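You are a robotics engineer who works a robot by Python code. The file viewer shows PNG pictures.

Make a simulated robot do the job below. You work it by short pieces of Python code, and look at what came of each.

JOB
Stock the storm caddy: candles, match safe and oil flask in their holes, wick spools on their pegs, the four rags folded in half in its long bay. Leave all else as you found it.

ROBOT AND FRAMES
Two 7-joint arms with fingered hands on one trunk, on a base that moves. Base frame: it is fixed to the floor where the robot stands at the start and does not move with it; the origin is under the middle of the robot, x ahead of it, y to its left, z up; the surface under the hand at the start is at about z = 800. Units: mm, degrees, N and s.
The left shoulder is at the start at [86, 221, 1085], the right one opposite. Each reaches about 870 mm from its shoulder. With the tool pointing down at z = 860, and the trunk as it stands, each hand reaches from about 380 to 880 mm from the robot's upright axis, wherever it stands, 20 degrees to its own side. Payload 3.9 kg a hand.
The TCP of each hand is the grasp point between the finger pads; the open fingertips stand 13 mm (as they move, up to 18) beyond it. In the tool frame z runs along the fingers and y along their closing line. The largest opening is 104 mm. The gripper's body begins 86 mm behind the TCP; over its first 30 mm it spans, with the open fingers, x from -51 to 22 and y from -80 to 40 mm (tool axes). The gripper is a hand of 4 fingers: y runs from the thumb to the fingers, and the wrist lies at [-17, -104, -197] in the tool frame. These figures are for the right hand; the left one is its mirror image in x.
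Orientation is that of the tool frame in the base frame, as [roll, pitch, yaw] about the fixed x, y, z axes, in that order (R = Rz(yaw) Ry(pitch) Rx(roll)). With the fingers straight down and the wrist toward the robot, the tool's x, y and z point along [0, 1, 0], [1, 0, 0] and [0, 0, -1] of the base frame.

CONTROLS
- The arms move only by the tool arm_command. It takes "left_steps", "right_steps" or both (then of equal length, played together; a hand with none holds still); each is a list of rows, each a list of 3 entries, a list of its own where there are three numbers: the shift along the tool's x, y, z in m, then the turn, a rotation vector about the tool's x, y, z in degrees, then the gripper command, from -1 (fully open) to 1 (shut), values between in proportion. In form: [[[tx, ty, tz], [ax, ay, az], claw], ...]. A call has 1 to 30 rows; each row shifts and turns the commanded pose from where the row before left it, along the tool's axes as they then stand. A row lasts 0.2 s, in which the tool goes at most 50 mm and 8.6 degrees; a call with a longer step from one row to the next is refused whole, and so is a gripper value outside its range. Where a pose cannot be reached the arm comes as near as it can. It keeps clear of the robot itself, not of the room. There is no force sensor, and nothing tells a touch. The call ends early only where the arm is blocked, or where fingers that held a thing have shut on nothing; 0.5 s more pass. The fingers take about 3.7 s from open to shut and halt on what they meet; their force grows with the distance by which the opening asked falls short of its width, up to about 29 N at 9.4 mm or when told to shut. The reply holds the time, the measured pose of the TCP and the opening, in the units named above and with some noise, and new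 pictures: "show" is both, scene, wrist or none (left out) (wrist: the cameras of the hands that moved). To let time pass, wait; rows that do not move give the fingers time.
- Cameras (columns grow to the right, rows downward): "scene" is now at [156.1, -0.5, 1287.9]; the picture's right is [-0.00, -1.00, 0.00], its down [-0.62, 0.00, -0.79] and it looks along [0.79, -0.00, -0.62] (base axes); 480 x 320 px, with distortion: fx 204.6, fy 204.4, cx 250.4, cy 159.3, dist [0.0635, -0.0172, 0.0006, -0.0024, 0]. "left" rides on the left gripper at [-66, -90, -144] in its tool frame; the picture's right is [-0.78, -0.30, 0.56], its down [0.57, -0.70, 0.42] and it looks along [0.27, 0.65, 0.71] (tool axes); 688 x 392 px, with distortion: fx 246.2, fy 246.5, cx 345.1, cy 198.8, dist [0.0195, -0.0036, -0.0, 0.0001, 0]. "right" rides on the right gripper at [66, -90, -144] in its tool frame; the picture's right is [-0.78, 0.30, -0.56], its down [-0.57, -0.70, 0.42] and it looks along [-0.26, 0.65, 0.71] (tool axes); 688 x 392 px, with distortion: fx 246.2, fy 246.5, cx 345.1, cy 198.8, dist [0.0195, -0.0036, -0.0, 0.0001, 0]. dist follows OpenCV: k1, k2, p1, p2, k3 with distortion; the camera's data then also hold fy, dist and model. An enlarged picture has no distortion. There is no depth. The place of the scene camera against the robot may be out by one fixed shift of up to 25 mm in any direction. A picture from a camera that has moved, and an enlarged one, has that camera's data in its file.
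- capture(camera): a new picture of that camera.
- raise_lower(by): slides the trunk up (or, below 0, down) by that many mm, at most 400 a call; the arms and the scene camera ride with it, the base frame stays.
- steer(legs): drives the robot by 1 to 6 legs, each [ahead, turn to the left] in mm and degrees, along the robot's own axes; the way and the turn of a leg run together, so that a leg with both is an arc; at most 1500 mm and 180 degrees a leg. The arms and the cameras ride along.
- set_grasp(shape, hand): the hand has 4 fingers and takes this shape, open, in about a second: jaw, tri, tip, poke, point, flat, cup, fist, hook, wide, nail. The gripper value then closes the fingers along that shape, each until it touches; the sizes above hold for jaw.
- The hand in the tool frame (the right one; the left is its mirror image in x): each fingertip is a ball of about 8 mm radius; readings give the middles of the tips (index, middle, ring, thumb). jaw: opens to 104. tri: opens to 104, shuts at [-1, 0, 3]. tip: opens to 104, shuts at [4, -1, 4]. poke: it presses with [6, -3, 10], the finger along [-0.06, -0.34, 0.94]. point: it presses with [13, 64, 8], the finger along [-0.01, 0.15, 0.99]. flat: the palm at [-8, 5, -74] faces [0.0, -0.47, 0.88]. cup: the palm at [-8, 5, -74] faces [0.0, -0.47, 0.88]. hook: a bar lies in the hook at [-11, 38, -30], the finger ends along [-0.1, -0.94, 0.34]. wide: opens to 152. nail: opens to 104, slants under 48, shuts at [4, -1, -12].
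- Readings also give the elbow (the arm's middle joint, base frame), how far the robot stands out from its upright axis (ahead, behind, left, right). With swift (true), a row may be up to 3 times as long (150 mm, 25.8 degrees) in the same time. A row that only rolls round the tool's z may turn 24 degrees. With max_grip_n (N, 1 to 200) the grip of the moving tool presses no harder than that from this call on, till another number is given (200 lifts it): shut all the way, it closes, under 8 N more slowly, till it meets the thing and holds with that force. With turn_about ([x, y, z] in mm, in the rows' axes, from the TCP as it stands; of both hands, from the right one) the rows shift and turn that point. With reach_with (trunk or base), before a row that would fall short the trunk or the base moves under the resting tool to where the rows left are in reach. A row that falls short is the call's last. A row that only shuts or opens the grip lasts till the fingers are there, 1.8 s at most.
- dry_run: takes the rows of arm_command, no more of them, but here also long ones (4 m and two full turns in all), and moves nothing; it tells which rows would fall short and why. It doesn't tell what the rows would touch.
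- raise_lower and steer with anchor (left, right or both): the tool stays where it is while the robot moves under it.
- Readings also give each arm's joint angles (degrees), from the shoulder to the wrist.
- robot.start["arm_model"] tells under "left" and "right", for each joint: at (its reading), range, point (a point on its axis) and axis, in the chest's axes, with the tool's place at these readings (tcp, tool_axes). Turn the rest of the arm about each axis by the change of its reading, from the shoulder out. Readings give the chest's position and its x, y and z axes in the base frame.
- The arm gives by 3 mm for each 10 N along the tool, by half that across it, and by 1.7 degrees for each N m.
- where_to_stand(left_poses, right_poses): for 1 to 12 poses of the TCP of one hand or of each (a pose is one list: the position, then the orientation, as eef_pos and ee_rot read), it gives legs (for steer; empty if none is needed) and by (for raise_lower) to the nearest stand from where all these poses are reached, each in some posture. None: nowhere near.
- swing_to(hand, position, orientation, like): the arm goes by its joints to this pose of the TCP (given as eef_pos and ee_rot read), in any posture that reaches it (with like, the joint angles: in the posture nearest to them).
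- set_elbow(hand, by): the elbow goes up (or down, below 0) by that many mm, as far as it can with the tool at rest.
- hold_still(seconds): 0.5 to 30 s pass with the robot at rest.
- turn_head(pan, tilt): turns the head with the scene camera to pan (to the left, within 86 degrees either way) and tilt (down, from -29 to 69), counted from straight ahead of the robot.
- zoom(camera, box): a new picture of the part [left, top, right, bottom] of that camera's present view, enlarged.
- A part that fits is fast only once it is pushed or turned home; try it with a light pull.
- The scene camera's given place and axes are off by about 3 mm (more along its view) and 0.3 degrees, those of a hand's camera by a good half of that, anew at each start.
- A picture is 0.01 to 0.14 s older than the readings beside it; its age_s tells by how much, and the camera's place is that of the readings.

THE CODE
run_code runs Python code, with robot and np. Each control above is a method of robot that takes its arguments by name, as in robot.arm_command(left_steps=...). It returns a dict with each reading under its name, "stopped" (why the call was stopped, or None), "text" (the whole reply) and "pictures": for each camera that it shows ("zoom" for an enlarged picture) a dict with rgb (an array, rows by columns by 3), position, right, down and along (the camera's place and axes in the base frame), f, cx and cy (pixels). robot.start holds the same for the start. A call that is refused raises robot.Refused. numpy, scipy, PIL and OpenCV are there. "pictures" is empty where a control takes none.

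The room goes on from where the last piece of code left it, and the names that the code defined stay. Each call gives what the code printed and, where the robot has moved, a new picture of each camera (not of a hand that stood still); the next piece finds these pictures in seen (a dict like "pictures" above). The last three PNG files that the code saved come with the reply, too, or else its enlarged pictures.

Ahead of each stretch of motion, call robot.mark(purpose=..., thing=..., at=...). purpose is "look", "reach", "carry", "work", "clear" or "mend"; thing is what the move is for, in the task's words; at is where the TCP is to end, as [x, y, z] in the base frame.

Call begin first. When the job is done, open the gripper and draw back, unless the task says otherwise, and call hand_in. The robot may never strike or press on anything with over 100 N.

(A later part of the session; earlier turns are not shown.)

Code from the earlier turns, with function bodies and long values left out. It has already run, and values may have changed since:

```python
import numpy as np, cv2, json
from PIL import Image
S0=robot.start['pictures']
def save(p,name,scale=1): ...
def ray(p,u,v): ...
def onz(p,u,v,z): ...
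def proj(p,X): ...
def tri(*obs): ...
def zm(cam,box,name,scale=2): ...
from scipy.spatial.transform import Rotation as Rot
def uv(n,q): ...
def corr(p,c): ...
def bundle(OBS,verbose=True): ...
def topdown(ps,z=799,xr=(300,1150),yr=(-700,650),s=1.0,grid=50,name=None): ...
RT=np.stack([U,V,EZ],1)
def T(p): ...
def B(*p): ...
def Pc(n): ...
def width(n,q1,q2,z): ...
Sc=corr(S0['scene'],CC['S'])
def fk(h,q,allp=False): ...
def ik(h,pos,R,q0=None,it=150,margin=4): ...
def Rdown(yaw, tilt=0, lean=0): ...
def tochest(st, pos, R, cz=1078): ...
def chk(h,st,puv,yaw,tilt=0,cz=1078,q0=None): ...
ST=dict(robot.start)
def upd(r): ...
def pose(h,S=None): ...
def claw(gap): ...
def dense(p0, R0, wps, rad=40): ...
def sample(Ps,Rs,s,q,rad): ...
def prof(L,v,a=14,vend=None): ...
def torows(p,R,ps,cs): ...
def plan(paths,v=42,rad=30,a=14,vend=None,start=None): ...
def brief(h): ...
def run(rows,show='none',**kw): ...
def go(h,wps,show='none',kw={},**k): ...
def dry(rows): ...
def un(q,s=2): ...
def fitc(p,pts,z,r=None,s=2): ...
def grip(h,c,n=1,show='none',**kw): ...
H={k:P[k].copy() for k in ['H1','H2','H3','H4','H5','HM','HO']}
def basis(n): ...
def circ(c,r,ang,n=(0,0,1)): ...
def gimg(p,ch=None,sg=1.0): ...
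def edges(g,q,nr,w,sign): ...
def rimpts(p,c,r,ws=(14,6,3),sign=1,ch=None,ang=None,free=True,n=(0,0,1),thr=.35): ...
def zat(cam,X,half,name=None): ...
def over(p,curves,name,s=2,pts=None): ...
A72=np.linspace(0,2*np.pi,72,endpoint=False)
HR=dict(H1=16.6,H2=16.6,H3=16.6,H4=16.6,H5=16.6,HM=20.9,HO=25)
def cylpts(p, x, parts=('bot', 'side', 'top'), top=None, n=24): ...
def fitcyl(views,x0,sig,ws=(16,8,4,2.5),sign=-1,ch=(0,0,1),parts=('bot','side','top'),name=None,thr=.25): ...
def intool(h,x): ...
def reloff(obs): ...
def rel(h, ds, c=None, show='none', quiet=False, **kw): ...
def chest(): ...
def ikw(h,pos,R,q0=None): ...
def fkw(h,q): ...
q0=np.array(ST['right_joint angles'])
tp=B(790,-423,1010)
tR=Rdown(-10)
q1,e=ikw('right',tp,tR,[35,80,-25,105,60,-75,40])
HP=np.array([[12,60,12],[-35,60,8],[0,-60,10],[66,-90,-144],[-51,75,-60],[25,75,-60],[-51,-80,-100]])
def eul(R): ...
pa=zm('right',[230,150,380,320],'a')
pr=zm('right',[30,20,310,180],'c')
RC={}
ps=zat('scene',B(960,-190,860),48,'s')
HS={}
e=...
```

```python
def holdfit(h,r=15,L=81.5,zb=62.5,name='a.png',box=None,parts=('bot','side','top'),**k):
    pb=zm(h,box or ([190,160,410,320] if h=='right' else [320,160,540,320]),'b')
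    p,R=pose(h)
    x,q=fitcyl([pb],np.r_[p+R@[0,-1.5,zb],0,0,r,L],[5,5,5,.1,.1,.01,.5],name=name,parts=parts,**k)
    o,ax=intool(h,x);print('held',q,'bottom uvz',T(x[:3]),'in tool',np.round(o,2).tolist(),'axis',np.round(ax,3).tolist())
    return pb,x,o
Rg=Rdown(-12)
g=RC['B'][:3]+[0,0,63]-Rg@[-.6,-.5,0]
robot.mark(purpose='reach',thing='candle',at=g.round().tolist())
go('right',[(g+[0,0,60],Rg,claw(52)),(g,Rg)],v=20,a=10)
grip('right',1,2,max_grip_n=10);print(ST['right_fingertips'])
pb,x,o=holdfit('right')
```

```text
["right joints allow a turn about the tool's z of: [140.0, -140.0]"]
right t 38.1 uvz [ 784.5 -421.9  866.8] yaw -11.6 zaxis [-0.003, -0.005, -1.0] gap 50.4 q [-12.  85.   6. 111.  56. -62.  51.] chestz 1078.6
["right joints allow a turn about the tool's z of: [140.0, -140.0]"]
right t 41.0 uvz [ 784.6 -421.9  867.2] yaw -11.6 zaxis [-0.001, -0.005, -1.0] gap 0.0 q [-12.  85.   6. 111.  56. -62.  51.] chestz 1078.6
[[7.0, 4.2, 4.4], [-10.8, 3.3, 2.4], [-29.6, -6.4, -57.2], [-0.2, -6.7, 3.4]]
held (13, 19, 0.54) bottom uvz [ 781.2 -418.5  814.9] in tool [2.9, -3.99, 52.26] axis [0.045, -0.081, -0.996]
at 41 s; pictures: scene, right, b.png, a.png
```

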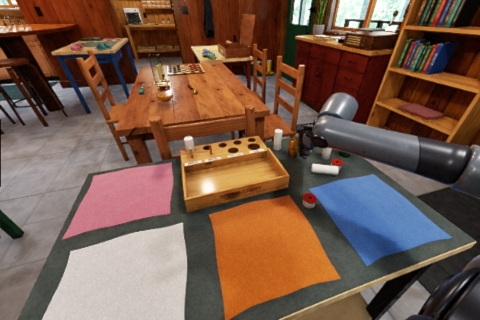

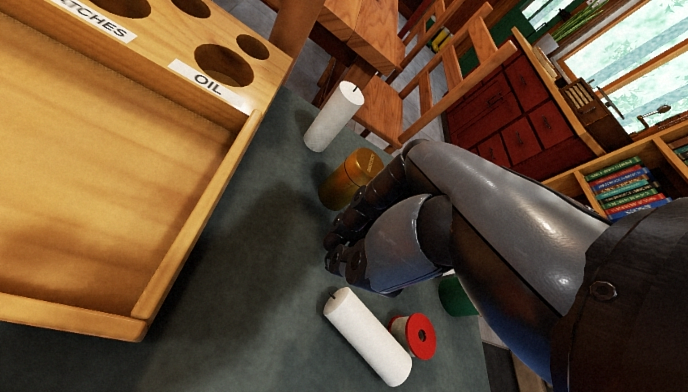

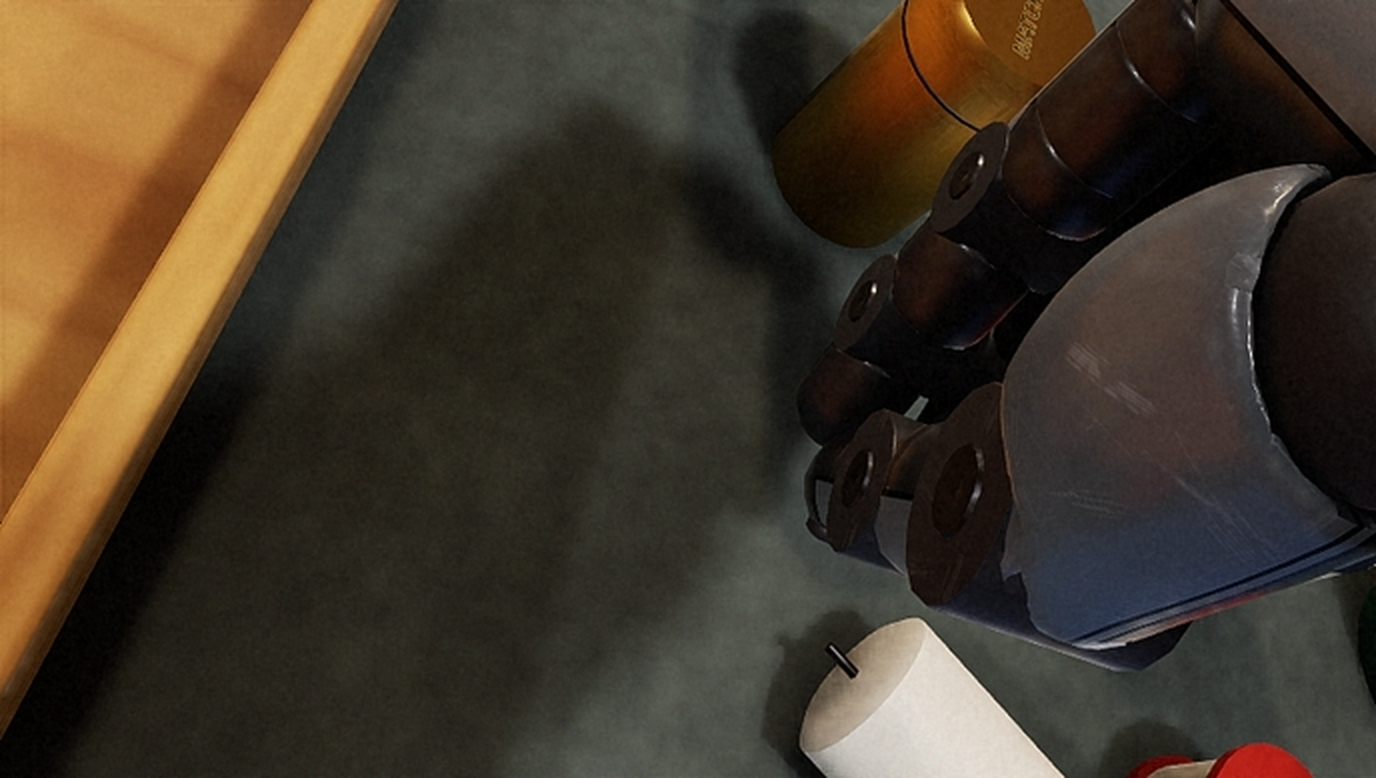

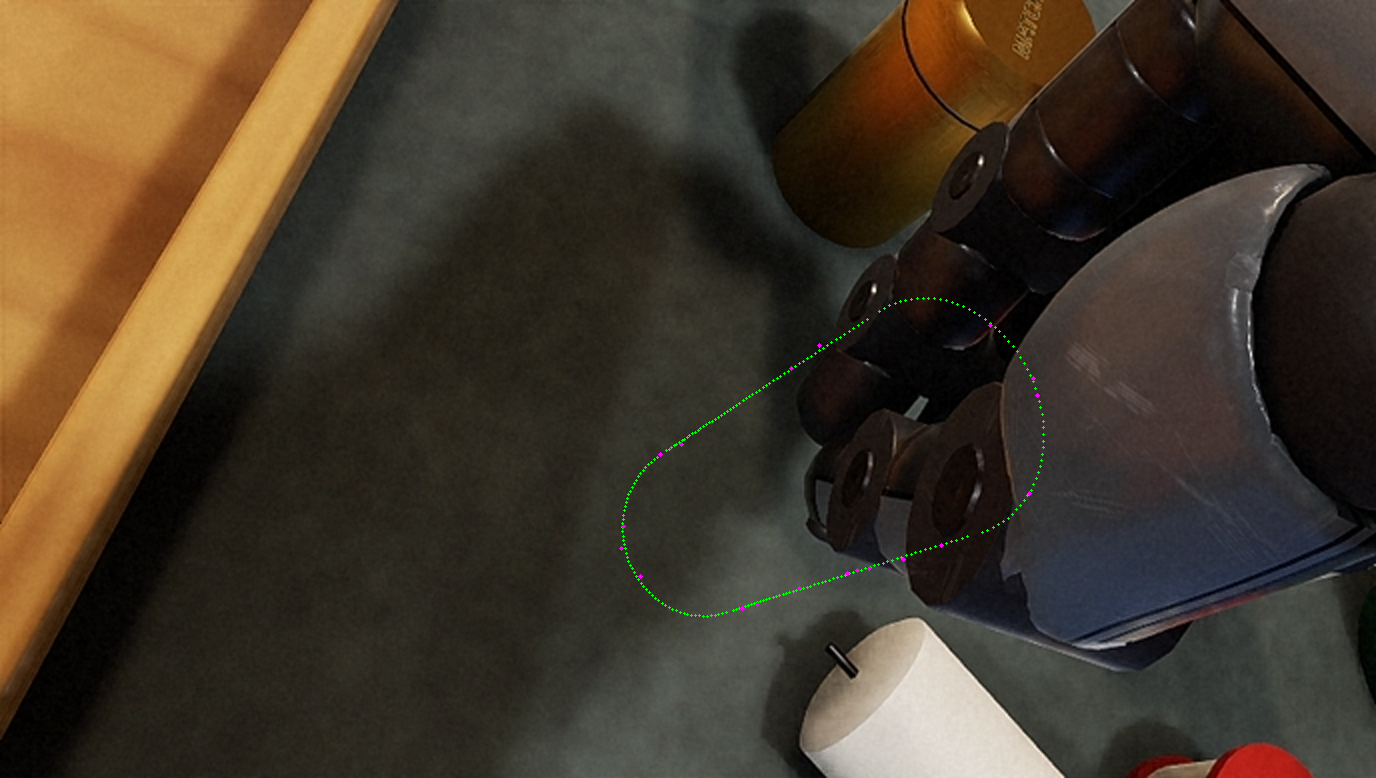

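```python
ps=zat('scene',B(760,-490,820),42,'s');pa=zm('right',[290,270,490,392],'a')
pl=robot.capture(camera='left')['pictures']['left']
im=cv2.resize(seen['right']['rgb'].astype(np.uint8),None,fx=2,fy=2,interpolation=cv2.INTER_CUBIC)
for k in 'ABC':
    for x_ in (proj(seen['right'],cylpts(seen['right'],RC[k],n=20)[2])+.5)*2-.5: cv2.circle(im,(int(x_[0]),int(x_[1])),1,(0,255,0),-1)
Image.fromarray(im).save('c.png')
```

```text
at 41 s; pictures: s.png, a.png, c.png
```

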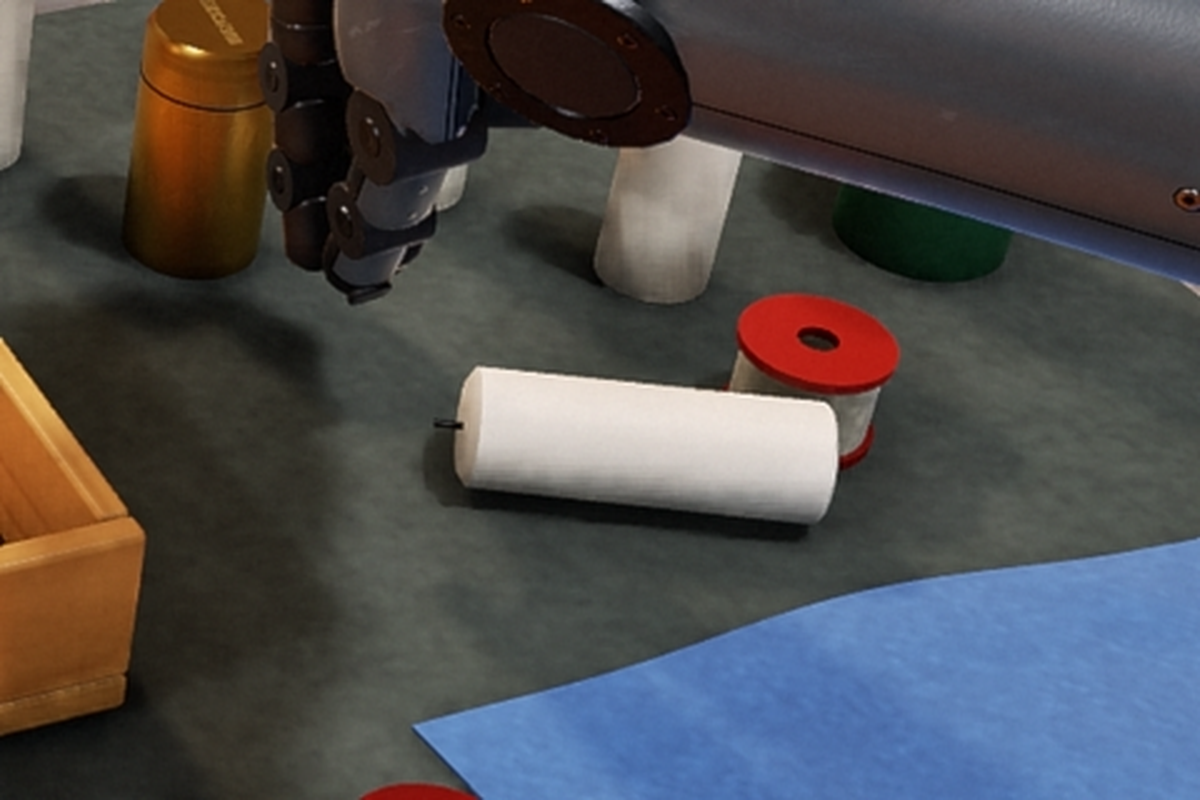

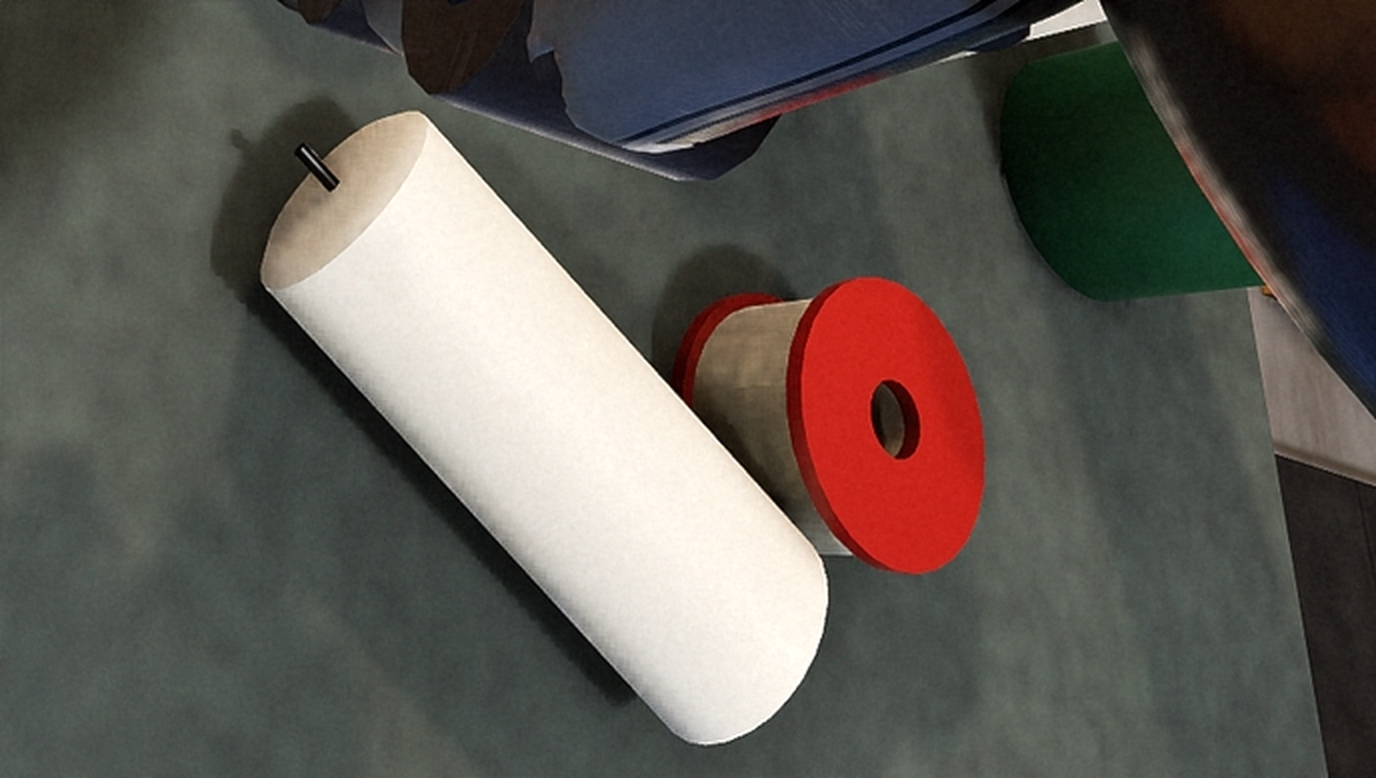

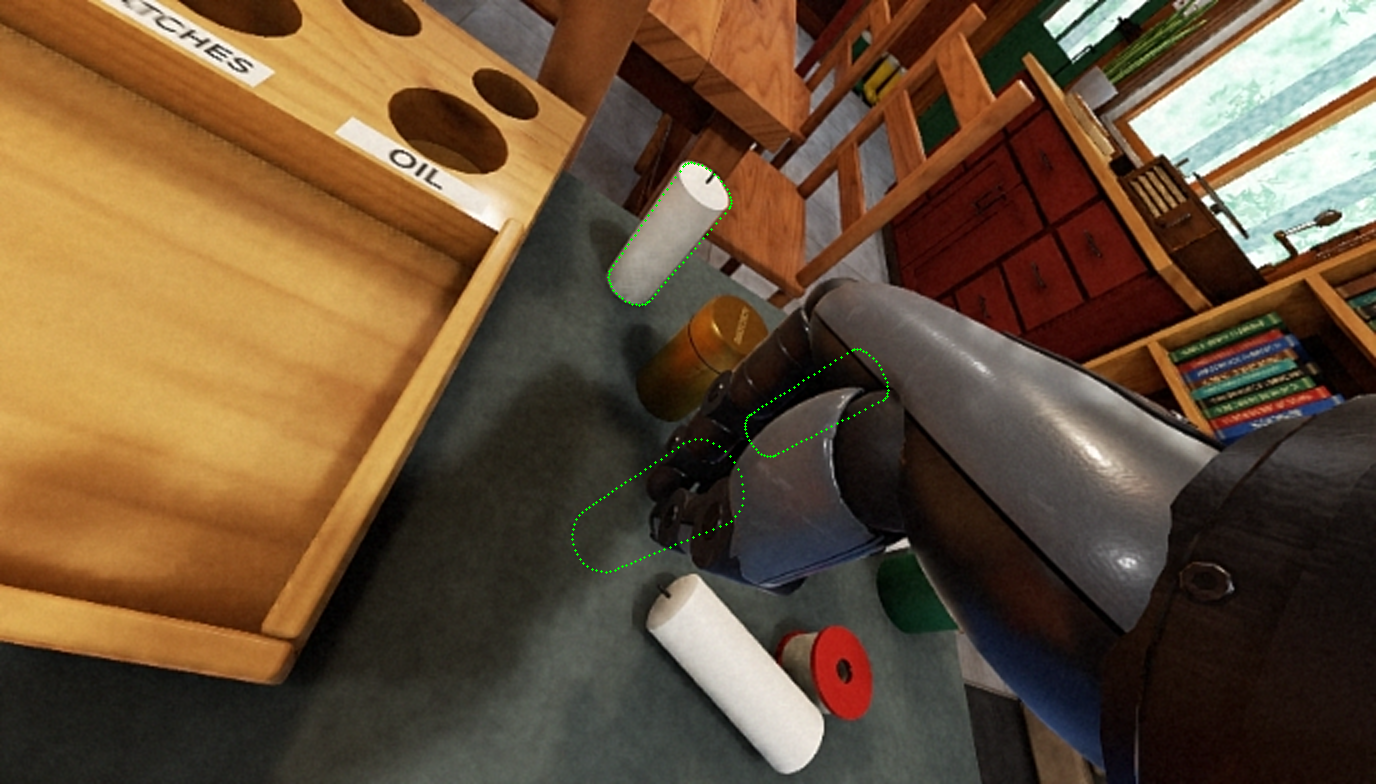

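```python
def tipover(p,S,h,box,s=8,dc=None):
    pos,R=pose(h,S);im=cv2.resize(p['rgb'].astype(np.uint8),None,fx=s,fy=s,interpolation=cv2.INTER_CUBIC)
    im=(255*(im/255.)**.6).astype(np.uint8)
    for t in S[h+'_fingertips']:
        c=pos+R@(np.array(t)-(0 if dc is None else dc));d=c-p['position']
        for x_ in (proj(p,circ(c,8,A72,d))+.5)*s-.5: cv2.circle(im,(int(x_[0]),int(x_[1])),1,(0,255,0),-1)
    return im[box[1]*s:box[3]*s,box[0]*s:box[2]*s]
a=tipover(S0['right'],robot.start,'right',(280,140,420,380),5);b=tipover(S0['left'],robot.start,'left',(270,140,410,380),5)[:,::-1]
Image.fromarray(np.hstack([a,b])).save('a.png')
pz=robot.zoom(camera='right',box=[290,200,390,300])['pictures']['zoom']
Image.fromarray(tipover(pz,ST,'right',(0,0,688,389),2)).save('b.png')
```

```text
at 41 s; pictures: a.png, b.png
```

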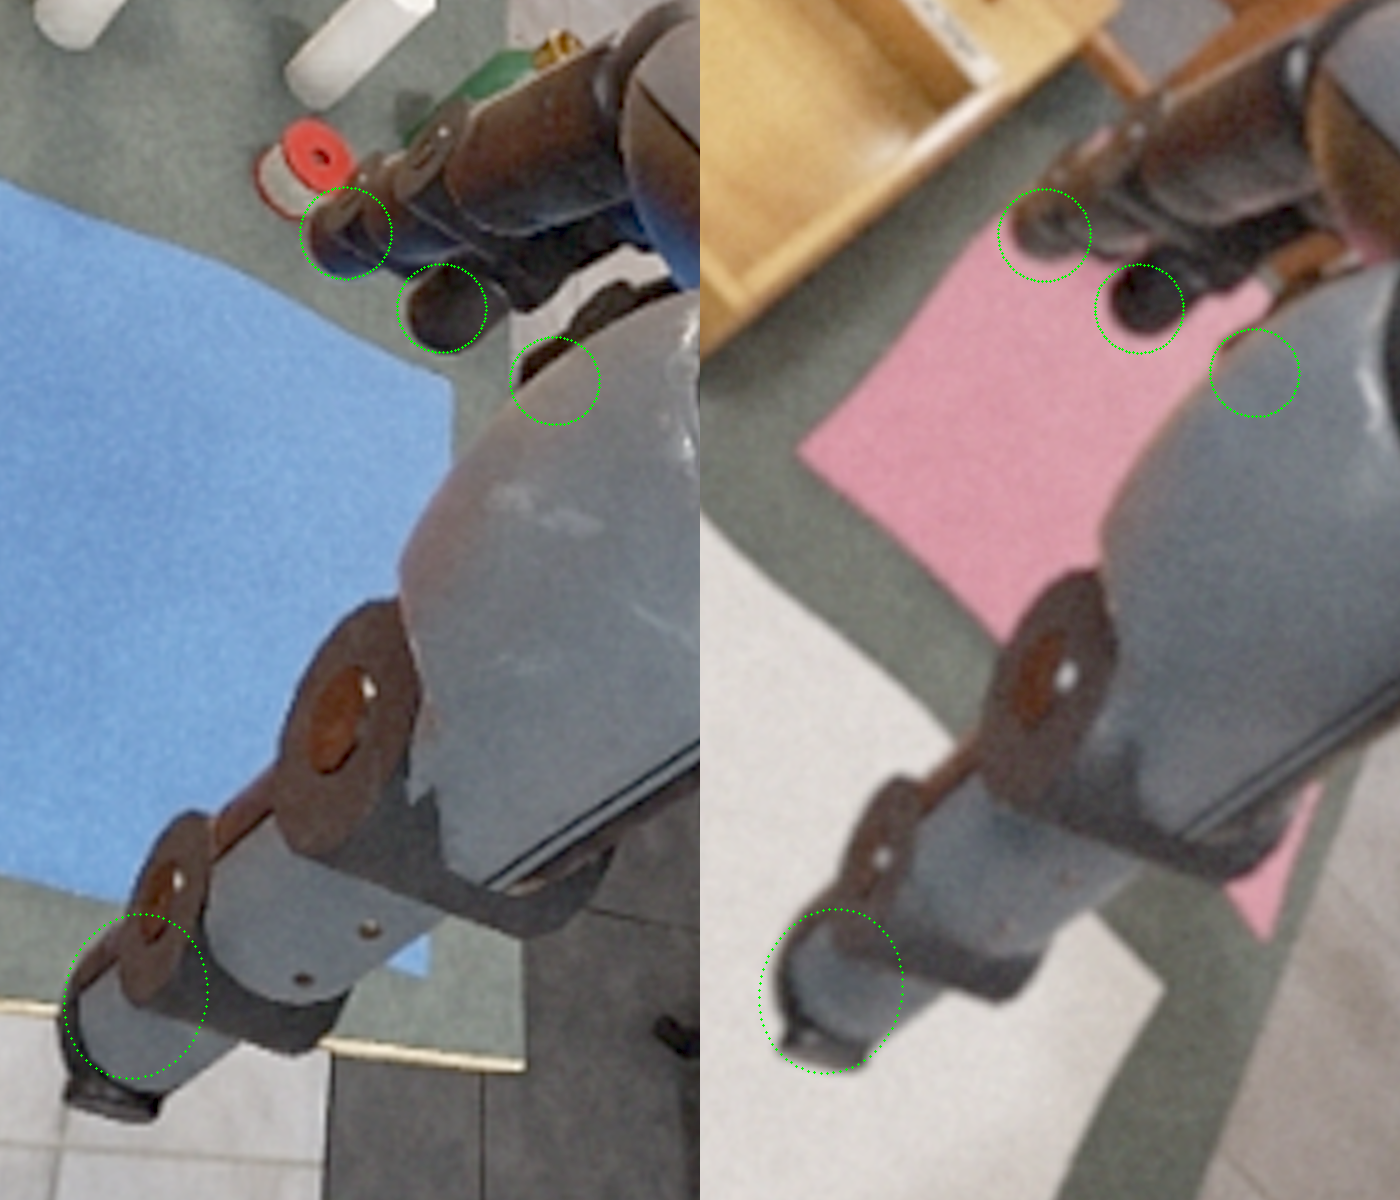

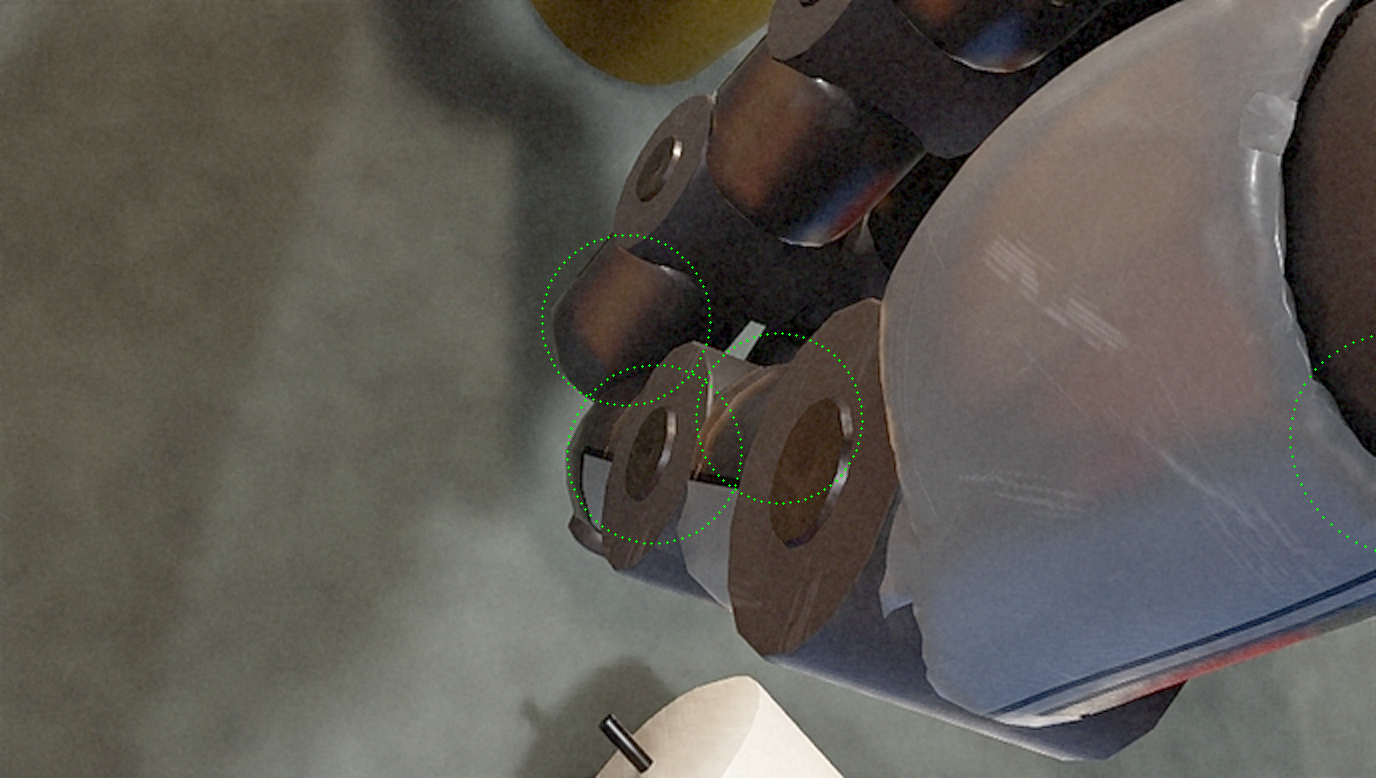

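```python
AXR=np.eye(3)
def setaxis(a):
    global AXR;AXR=np.stack(basis(a),1) if a is not None else np.eye(3)
def axof(x): ax=AXR@np.array([x[3],x[4],1.]);return ax/np.linalg.norm(ax)
def cylpts(p,x,parts=('bot','side','top'),top=None,n=24):
    c=x[:3];ax=axof(x);r,L=x[5],x[6];a,b,_=basis(ax)
    d=p['position']-c;a0=np.arctan2(d@b,d@a);D=np.hypot(d@a,d@b);ht=np.arccos(min(r/D,.999))
    Pp=[];Pt=[];Pc_=[]
    def add(an,h,along,hin=0):
        an=np.atleast_1d(an)*np.ones_like(h);h=h*np.ones_like(an)
        f=lambda an,h,rr=r:c+rr*(np.cos(an)[:,None]*a+np.sin(an)[:,None]*b)+h[:,None]*ax
        Pp.append(f(an,h));Pt.append(f(an,h+.5) if along else f(an+.01,h));Pc_.append(f(an,h+hin,r*.5))
    if 'bot' in parts: add(a0+np.linspace(-ht,ht,n),np.zeros(n),0,3)
    if 'side' in parts:
        for s in(-1,1): add(a0+s*ht,np.linspace(.04,.96,n)*L,1)
    if 'top' in parts: add(a0+np.linspace(ht,2*np.pi-ht,n),np.full(n,L),0,-3)
    if 'topn' in parts: add(a0+np.linspace(-ht,ht,n),np.full(n,L),0)
    q,qt,qc=[proj(p,np.concatenate(v)) for v in(Pp,Pt,Pc_)]
    t=qt-q;nr=np.c_[t[:,1],-t[:,0]];nr/=np.linalg.norm(nr,axis=1)[:,None];nr*=np.sign(((q-qc)*nr).sum(1))[:,None]
    return q,nr,np.concatenate(Pp)
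def intool(h,x):
    p,R=pose(h);return R.T@(x[:3]-p),R.T@axof(x)
tp_=onz(pa,*un((343,200)),819);bt=onz(pa,*un((745,645)),819);print(T(tp_),T(bt),np.linalg.norm(tp_-bt))
a=(tp_-bt)/np.linalg.norm(tp_-bt);setaxis(a)
xL,q=fitcyl([pa],np.r_[tp_-a*81.5,0,0,15,81.5],[5,5,5,.004,.1,.01,.3],name='a.png');aL=axof(xL)
print(q,T(xL[:3]),np.round(T(aL),3).tolist(),'top',T(xL[:3]+aL*81.5));setaxis(None)
c,rr,e,q=rimpts(pa,onz(pa,*un((893,422)),833),19.5,sign=-1,ch=(1,-.5,-.5));print('S2',T(c),rr,q)
yawL=np.degrees(np.arctan2(T(aL)[1],T(aL)[0]))-90;print(yawL)
RL=Rdown(yawL,0,-30);print(np.round(RT.T@RL,2).tolist());print(np.round(RT.T@Rdown(-15,0,60),2).tolist())
gL=xL[:3]+aL*62-RL@[-.8,-.5,3.2]
print(T(gL),ikw('right',gL,RL),ikw('right',B(971,-178,884),Rdown(-15,0,60)),ikw('right',B(971,-178,960),Rdown(-15,0,60)))
```

```text
[ 762.3 -452.9  819. ] [ 722.  -526.8  819. ] 84.22271344797161
(84, 86, 0.1) [ 723.5 -524.8  819.8] [0.476, 0.879, -0.002] top [ 762.3 -453.1  819.6]
S2 [ 752.3 -542.8  833. ] 19.090629309737924 (71, 0.12)
-28.450418237992942
[[0.41, 0.88, -0.24], [0.76, -0.48, -0.44], [-0.5, 0.0, -0.87]]
[[0.13, 0.97, 0.22], [0.48, -0.26, 0.84], [0.87, 0.0, -0.5]]
[ 754.5 -468.5  822. ] (array([ 12.5,  84.8, -28.7, 108.7,  34.8, -88.1,  64.2]), np.float64(0.015177031158413845)) (array([ 31.8,  48.9, -15.9,  78.7,  67.7, -35.5,  55.6]), np.float64(0.01831043088216187)) (array([ 35.8,  53.1, -14.4,  82.7,  67.1, -42. ,  61.8]), np.float64(0.006241697378664734))
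at 41 s; pictures: a.png
```

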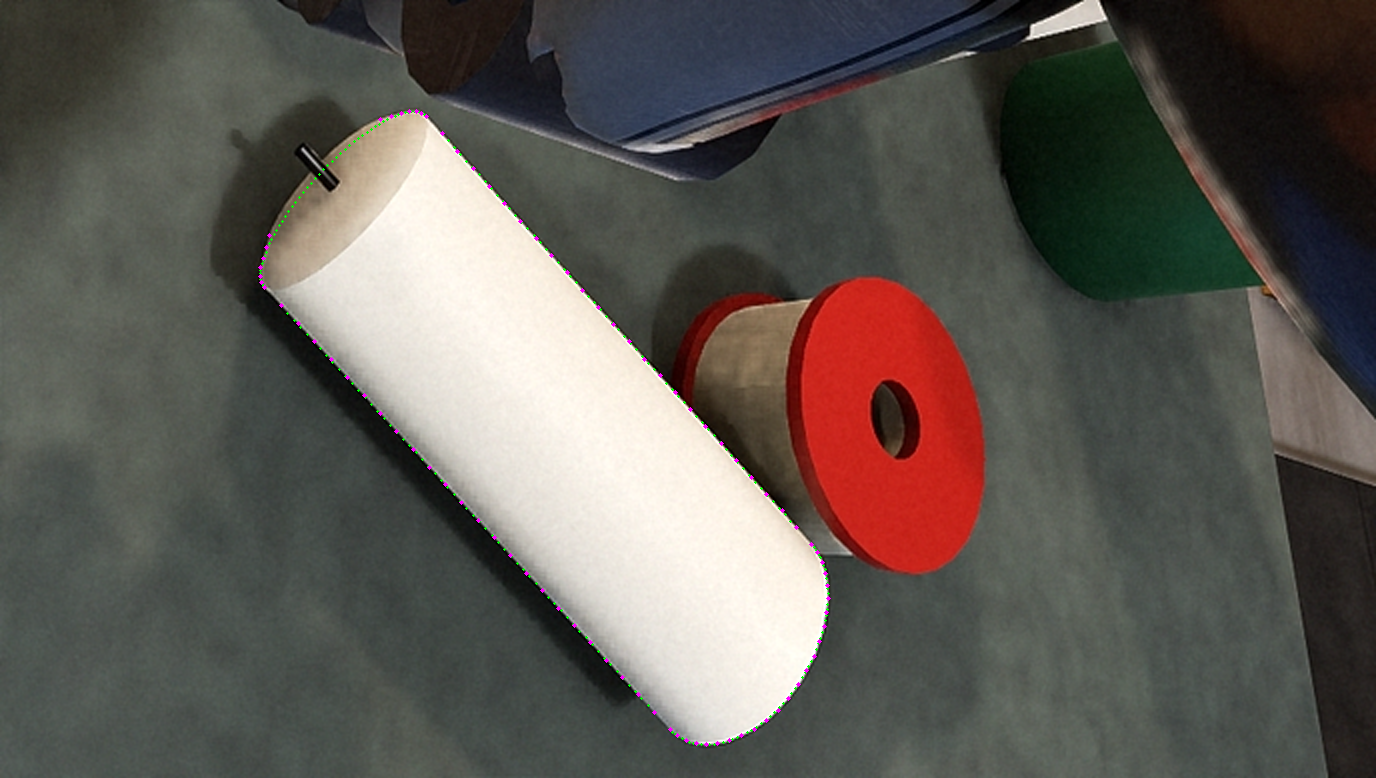

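```python
gL=xL[:3]+aL*60-RL@[-.8,-.5,3.2]
robot.mark(purpose='mend',thing='candle',at=gL.round().tolist())
go('right',[(gL+[0,0,40],RL,claw(52)),(gL+[0,0,30],RL)],v=22,a=10,rad=10)
pb=zm('right',[250,200,470,392],'b')
setaxis(aL)
x,q=fitcyl([pb],np.r_[xL[:3],0,0,15,81.5],[3,3,3,.004,.05,.01,.3],ws=(10,5,3),name='a.png');a2=axof(x)
print(q,T(x[:3]),np.round(T(a2),3).tolist(),'top',T(x[:3]+a2*81.5));setaxis(None);print(ST['right_fingertips'])
```

```text
["right joints allow a turn about the tool's z of: [40.0, -150.0]"]
right t 43.6 uvz [ 753.3 -470.2  852.3] yaw -28.8 zaxis [-0.242, -0.434, -0.868] gap 50.4 q [ 12.  87. -24. 110.  38. -90.  62.] chestz 1078.6
(62, 62, 0.03) [ 724.2 -523.1  819. ] [0.479, 0.878, -0.003] top [ 763.2 -451.6  818.8]
[[10.1, 33.6, 3.9], [-11.2, 33.4, 3.5], [-30.6, -6.6, -53.5], [0.4, -34.9, 2.8]]
at 44 s; pictures: scene, right, b.png, a.png
```

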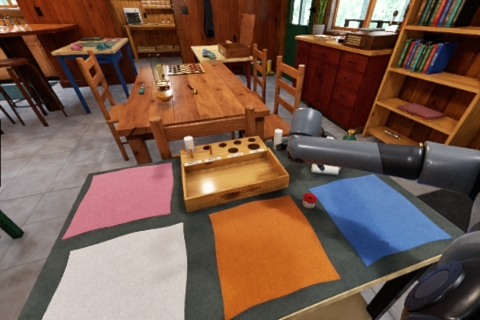

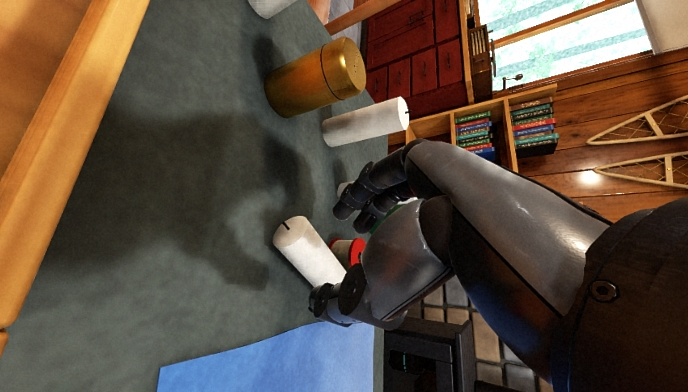

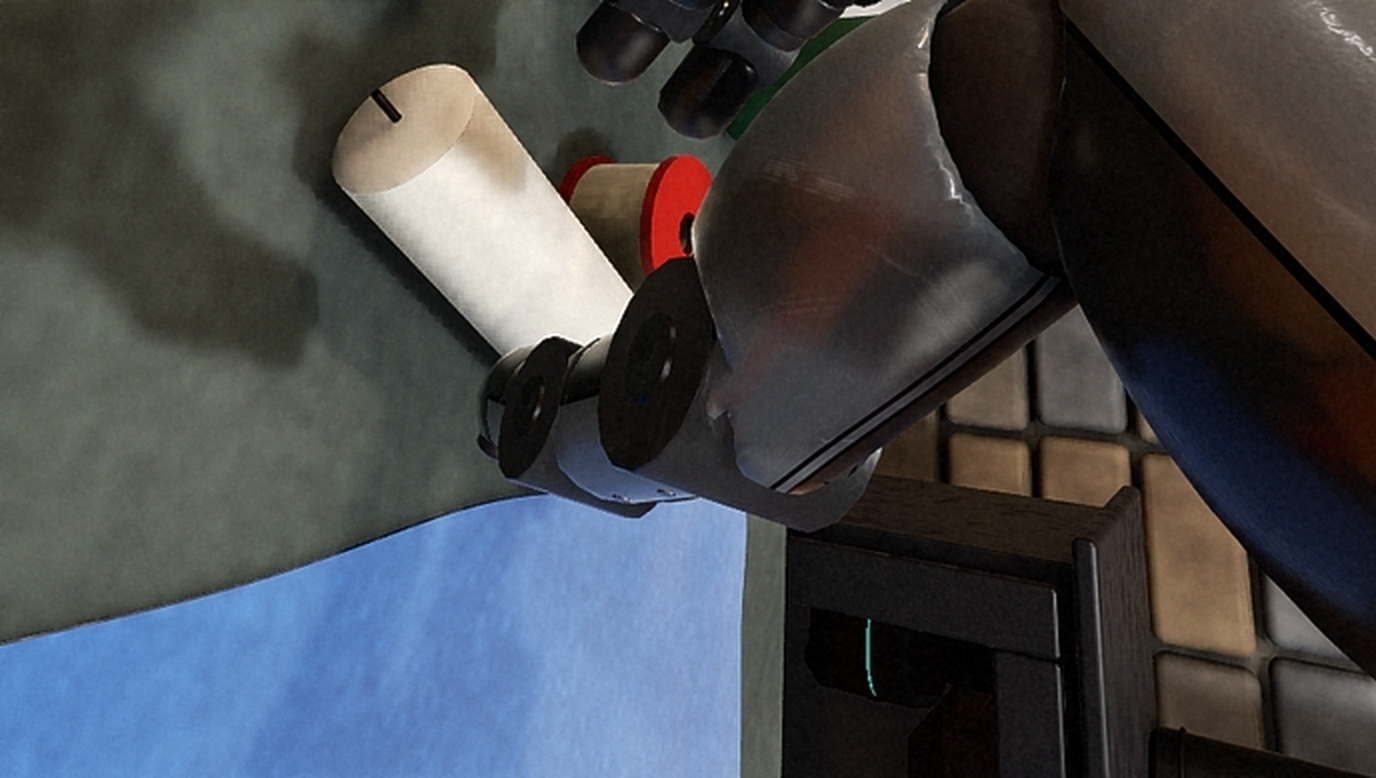

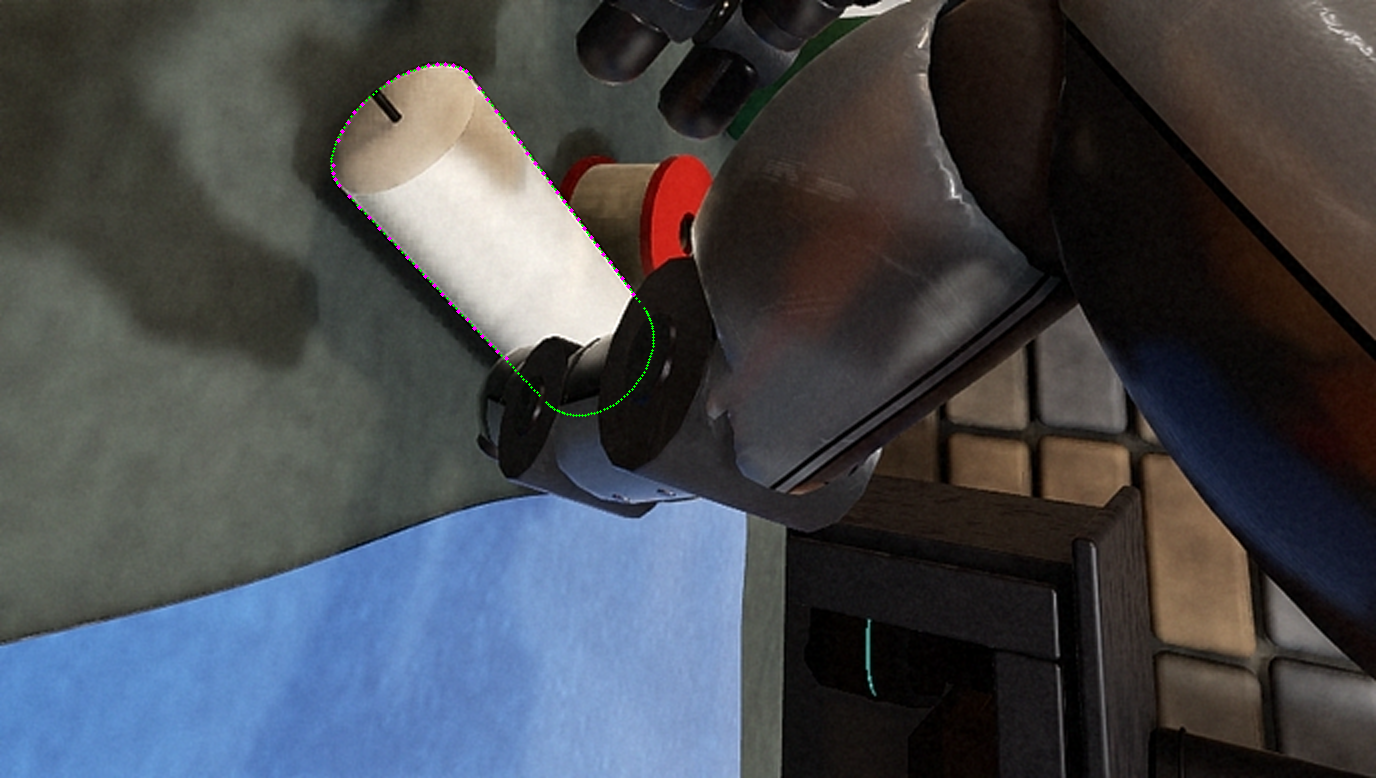

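```python
xL=x;aL=a2
gL=xL[:3]+aL*60-RL@[-.5,-.5,3.2]+[0,0,-.5]
go('right',[(gL,RL,claw(46))],v=14,a=8)
pb=zm('right',[250,200,470,392],'b')
grip('right',1,2,max_grip_n=7);print(ST['right_fingertips'])
pb=zm('right',[250,200,470,392],'a')
```

```text
["right joints allow a turn about the tool's z of: [40.0, -150.0]"]
right t 44.8 uvz [ 754.5 -468.4  820.3] yaw -28.2 zaxis [-0.232, -0.444, -0.865] gap 46.1 q [ 11.  84. -27. 109.  34. -89.  64.] chestz 1078.6
["right joints allow a turn about the tool's z of: [40.0, -150.0]"]
right t 46.7 uvz [ 754.4 -468.3  820.6] yaw -28.2 zaxis [-0.232, -0.444, -0.865] gap 25.0 q [ 11.  84. -27. 109.  34. -88.  64.] chestz 1078.6
[[8.7, 19.0, 4.5], [-11.1, 17.7, 4.1], [-29.8, -7.3, -60.7], [-0.2, -23.6, 2.1]]
at 47 s; pictures: scene, right, b.png, a.png
```

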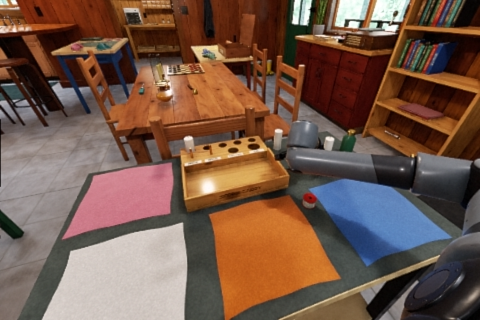

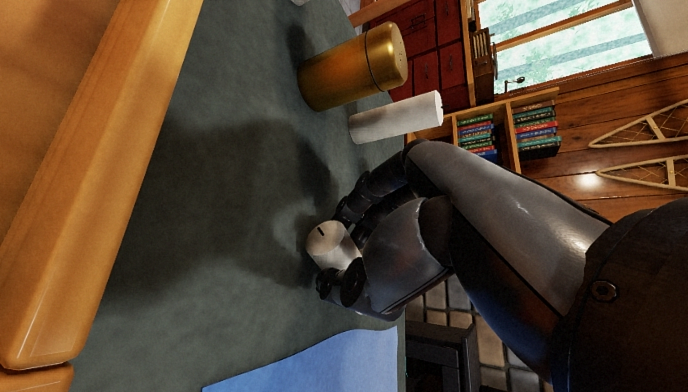

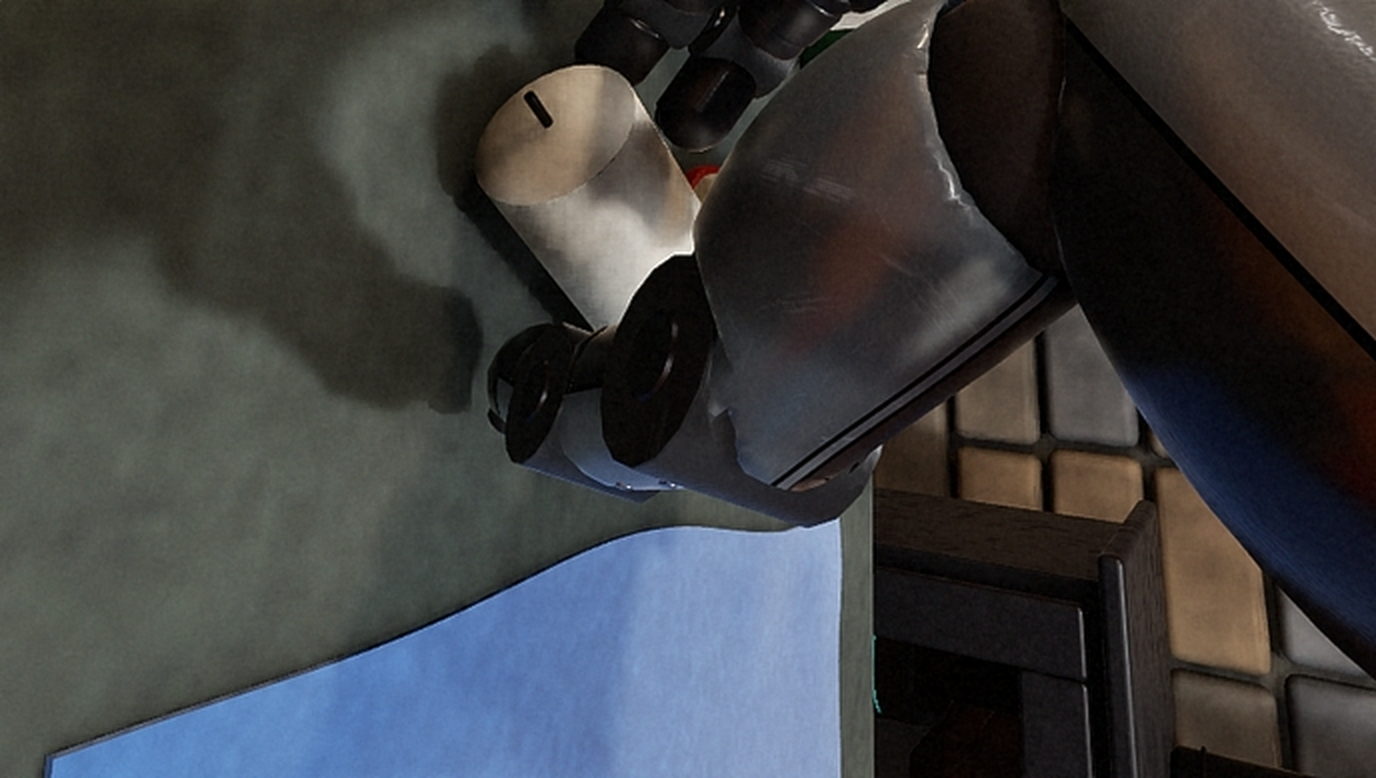

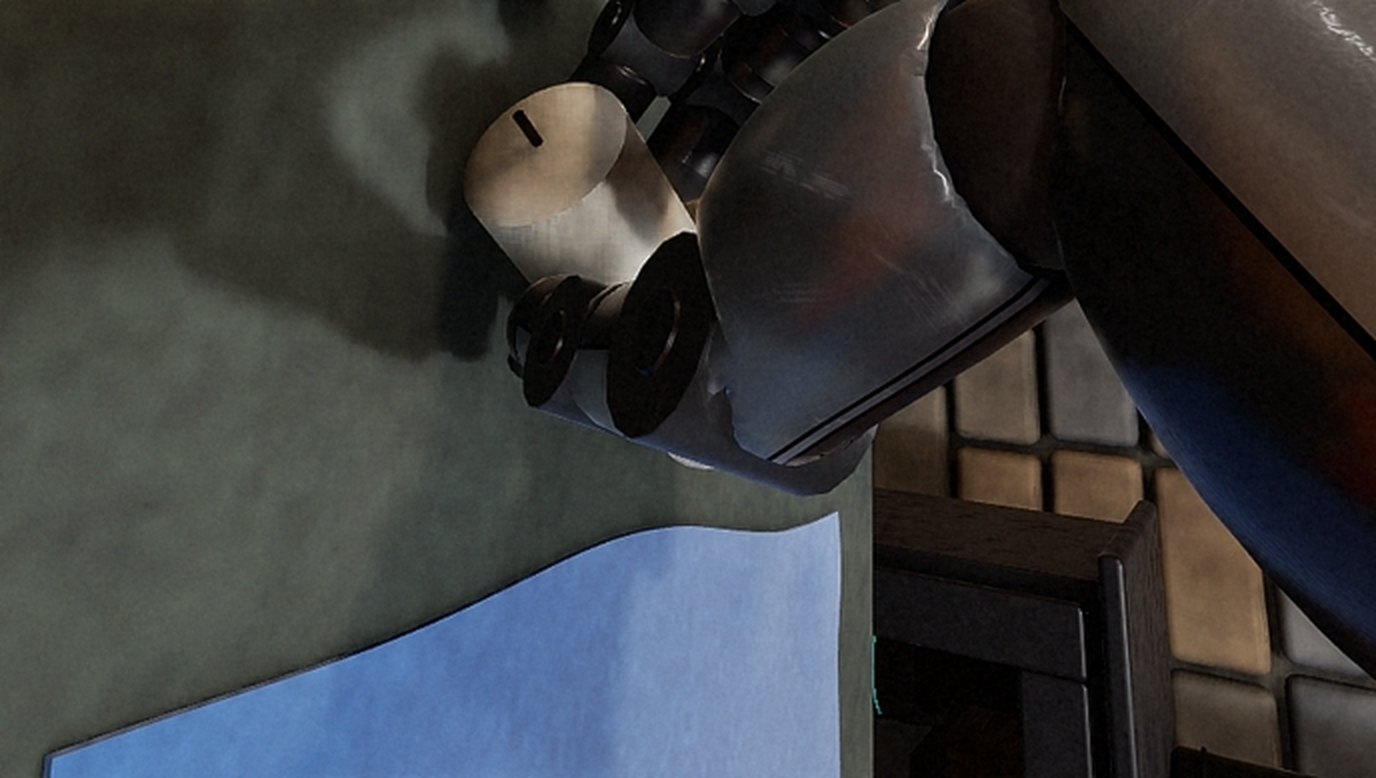

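```python
CO=B(971,-178,845)
CH={k:CO+B(du,dv,0) for k,(du,dv) in dict(H1=(0,120),H2=(0,60),H3=(0,0),H4=(0,-60),H5=(0,-120),HM=(-49,-30),HO=(-49,-112)).items()}
CR=dict(H1=16.29,H2=16.29,H3=16.29,H4=16.29,H5=16.29,HM=20.3,HO=24.35)
RI=Rdown(-15,0,60)
robot.mark(purpose='mend',thing='candle',at=(CH['H3']+[0,0,31]).round().tolist())
p,R=pose('right')
go('right',[(p+[0,0,22],R)],v=10,a=6);print(ST['right_fingertips'])
if ST['right_finger_gap']>15:
    rows=plan({'right':[(p+B(0,10,85),R),(B(810,-330,955),Rdown(-20,0,22)),(B(940,-195,960),RI),(CH['H3']+[0,0,85],RI)]},v=36,rad=35)
    dry(rows);run(rows);print(ST['right_fingertips'])
    ps=zat('scene',B(960,-200,880),48,'s');pb=zm('right',[170,60,470,340],'b')
```

```text
["right joints allow a turn about the tool's z of: [40.0, -150.0]"]
right t 48.0 uvz [ 754.5 -468.8  842.2] yaw -28.2 zaxis [-0.232, -0.444, -0.865] gap 24.7 q [ 12.  86. -26. 110.  36. -89.  63.] chestz 1078.9
[[8.7, 19.0, 4.5], [-11.1, 17.7, 4.1], [-29.8, -5.2, -63.9], [-0.2, -23.6, 2.1]]
19 rows: every row is in reach
right fingertips at the last pose, as now bent (base frame): [[1002.0, 104.0, 935.0], [1001.0, 95.0, 919.0], [979.0, 26.0, 936.0], [960.0, 98.0, 929.0]]
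["right joints allow a turn about the tool's z of: [90.0, -60.0]"]
right t 52.2 uvz [ 972.2 -177.8  930.2] yaw -15.0 zaxis [0.221, 0.838, -0.498] gap 22.8 q [ 34.  48. -11.  81.  65. -42.  58.] chestz 1078.2
[[7.9, 18.4, 4.8], [-11.1, 17.7, 4.1], [-29.8, -3.1, -64.9], [0.0, -23.2, 3.2]]
at 52 s; pictures: scene, right, s.png, b.png
```

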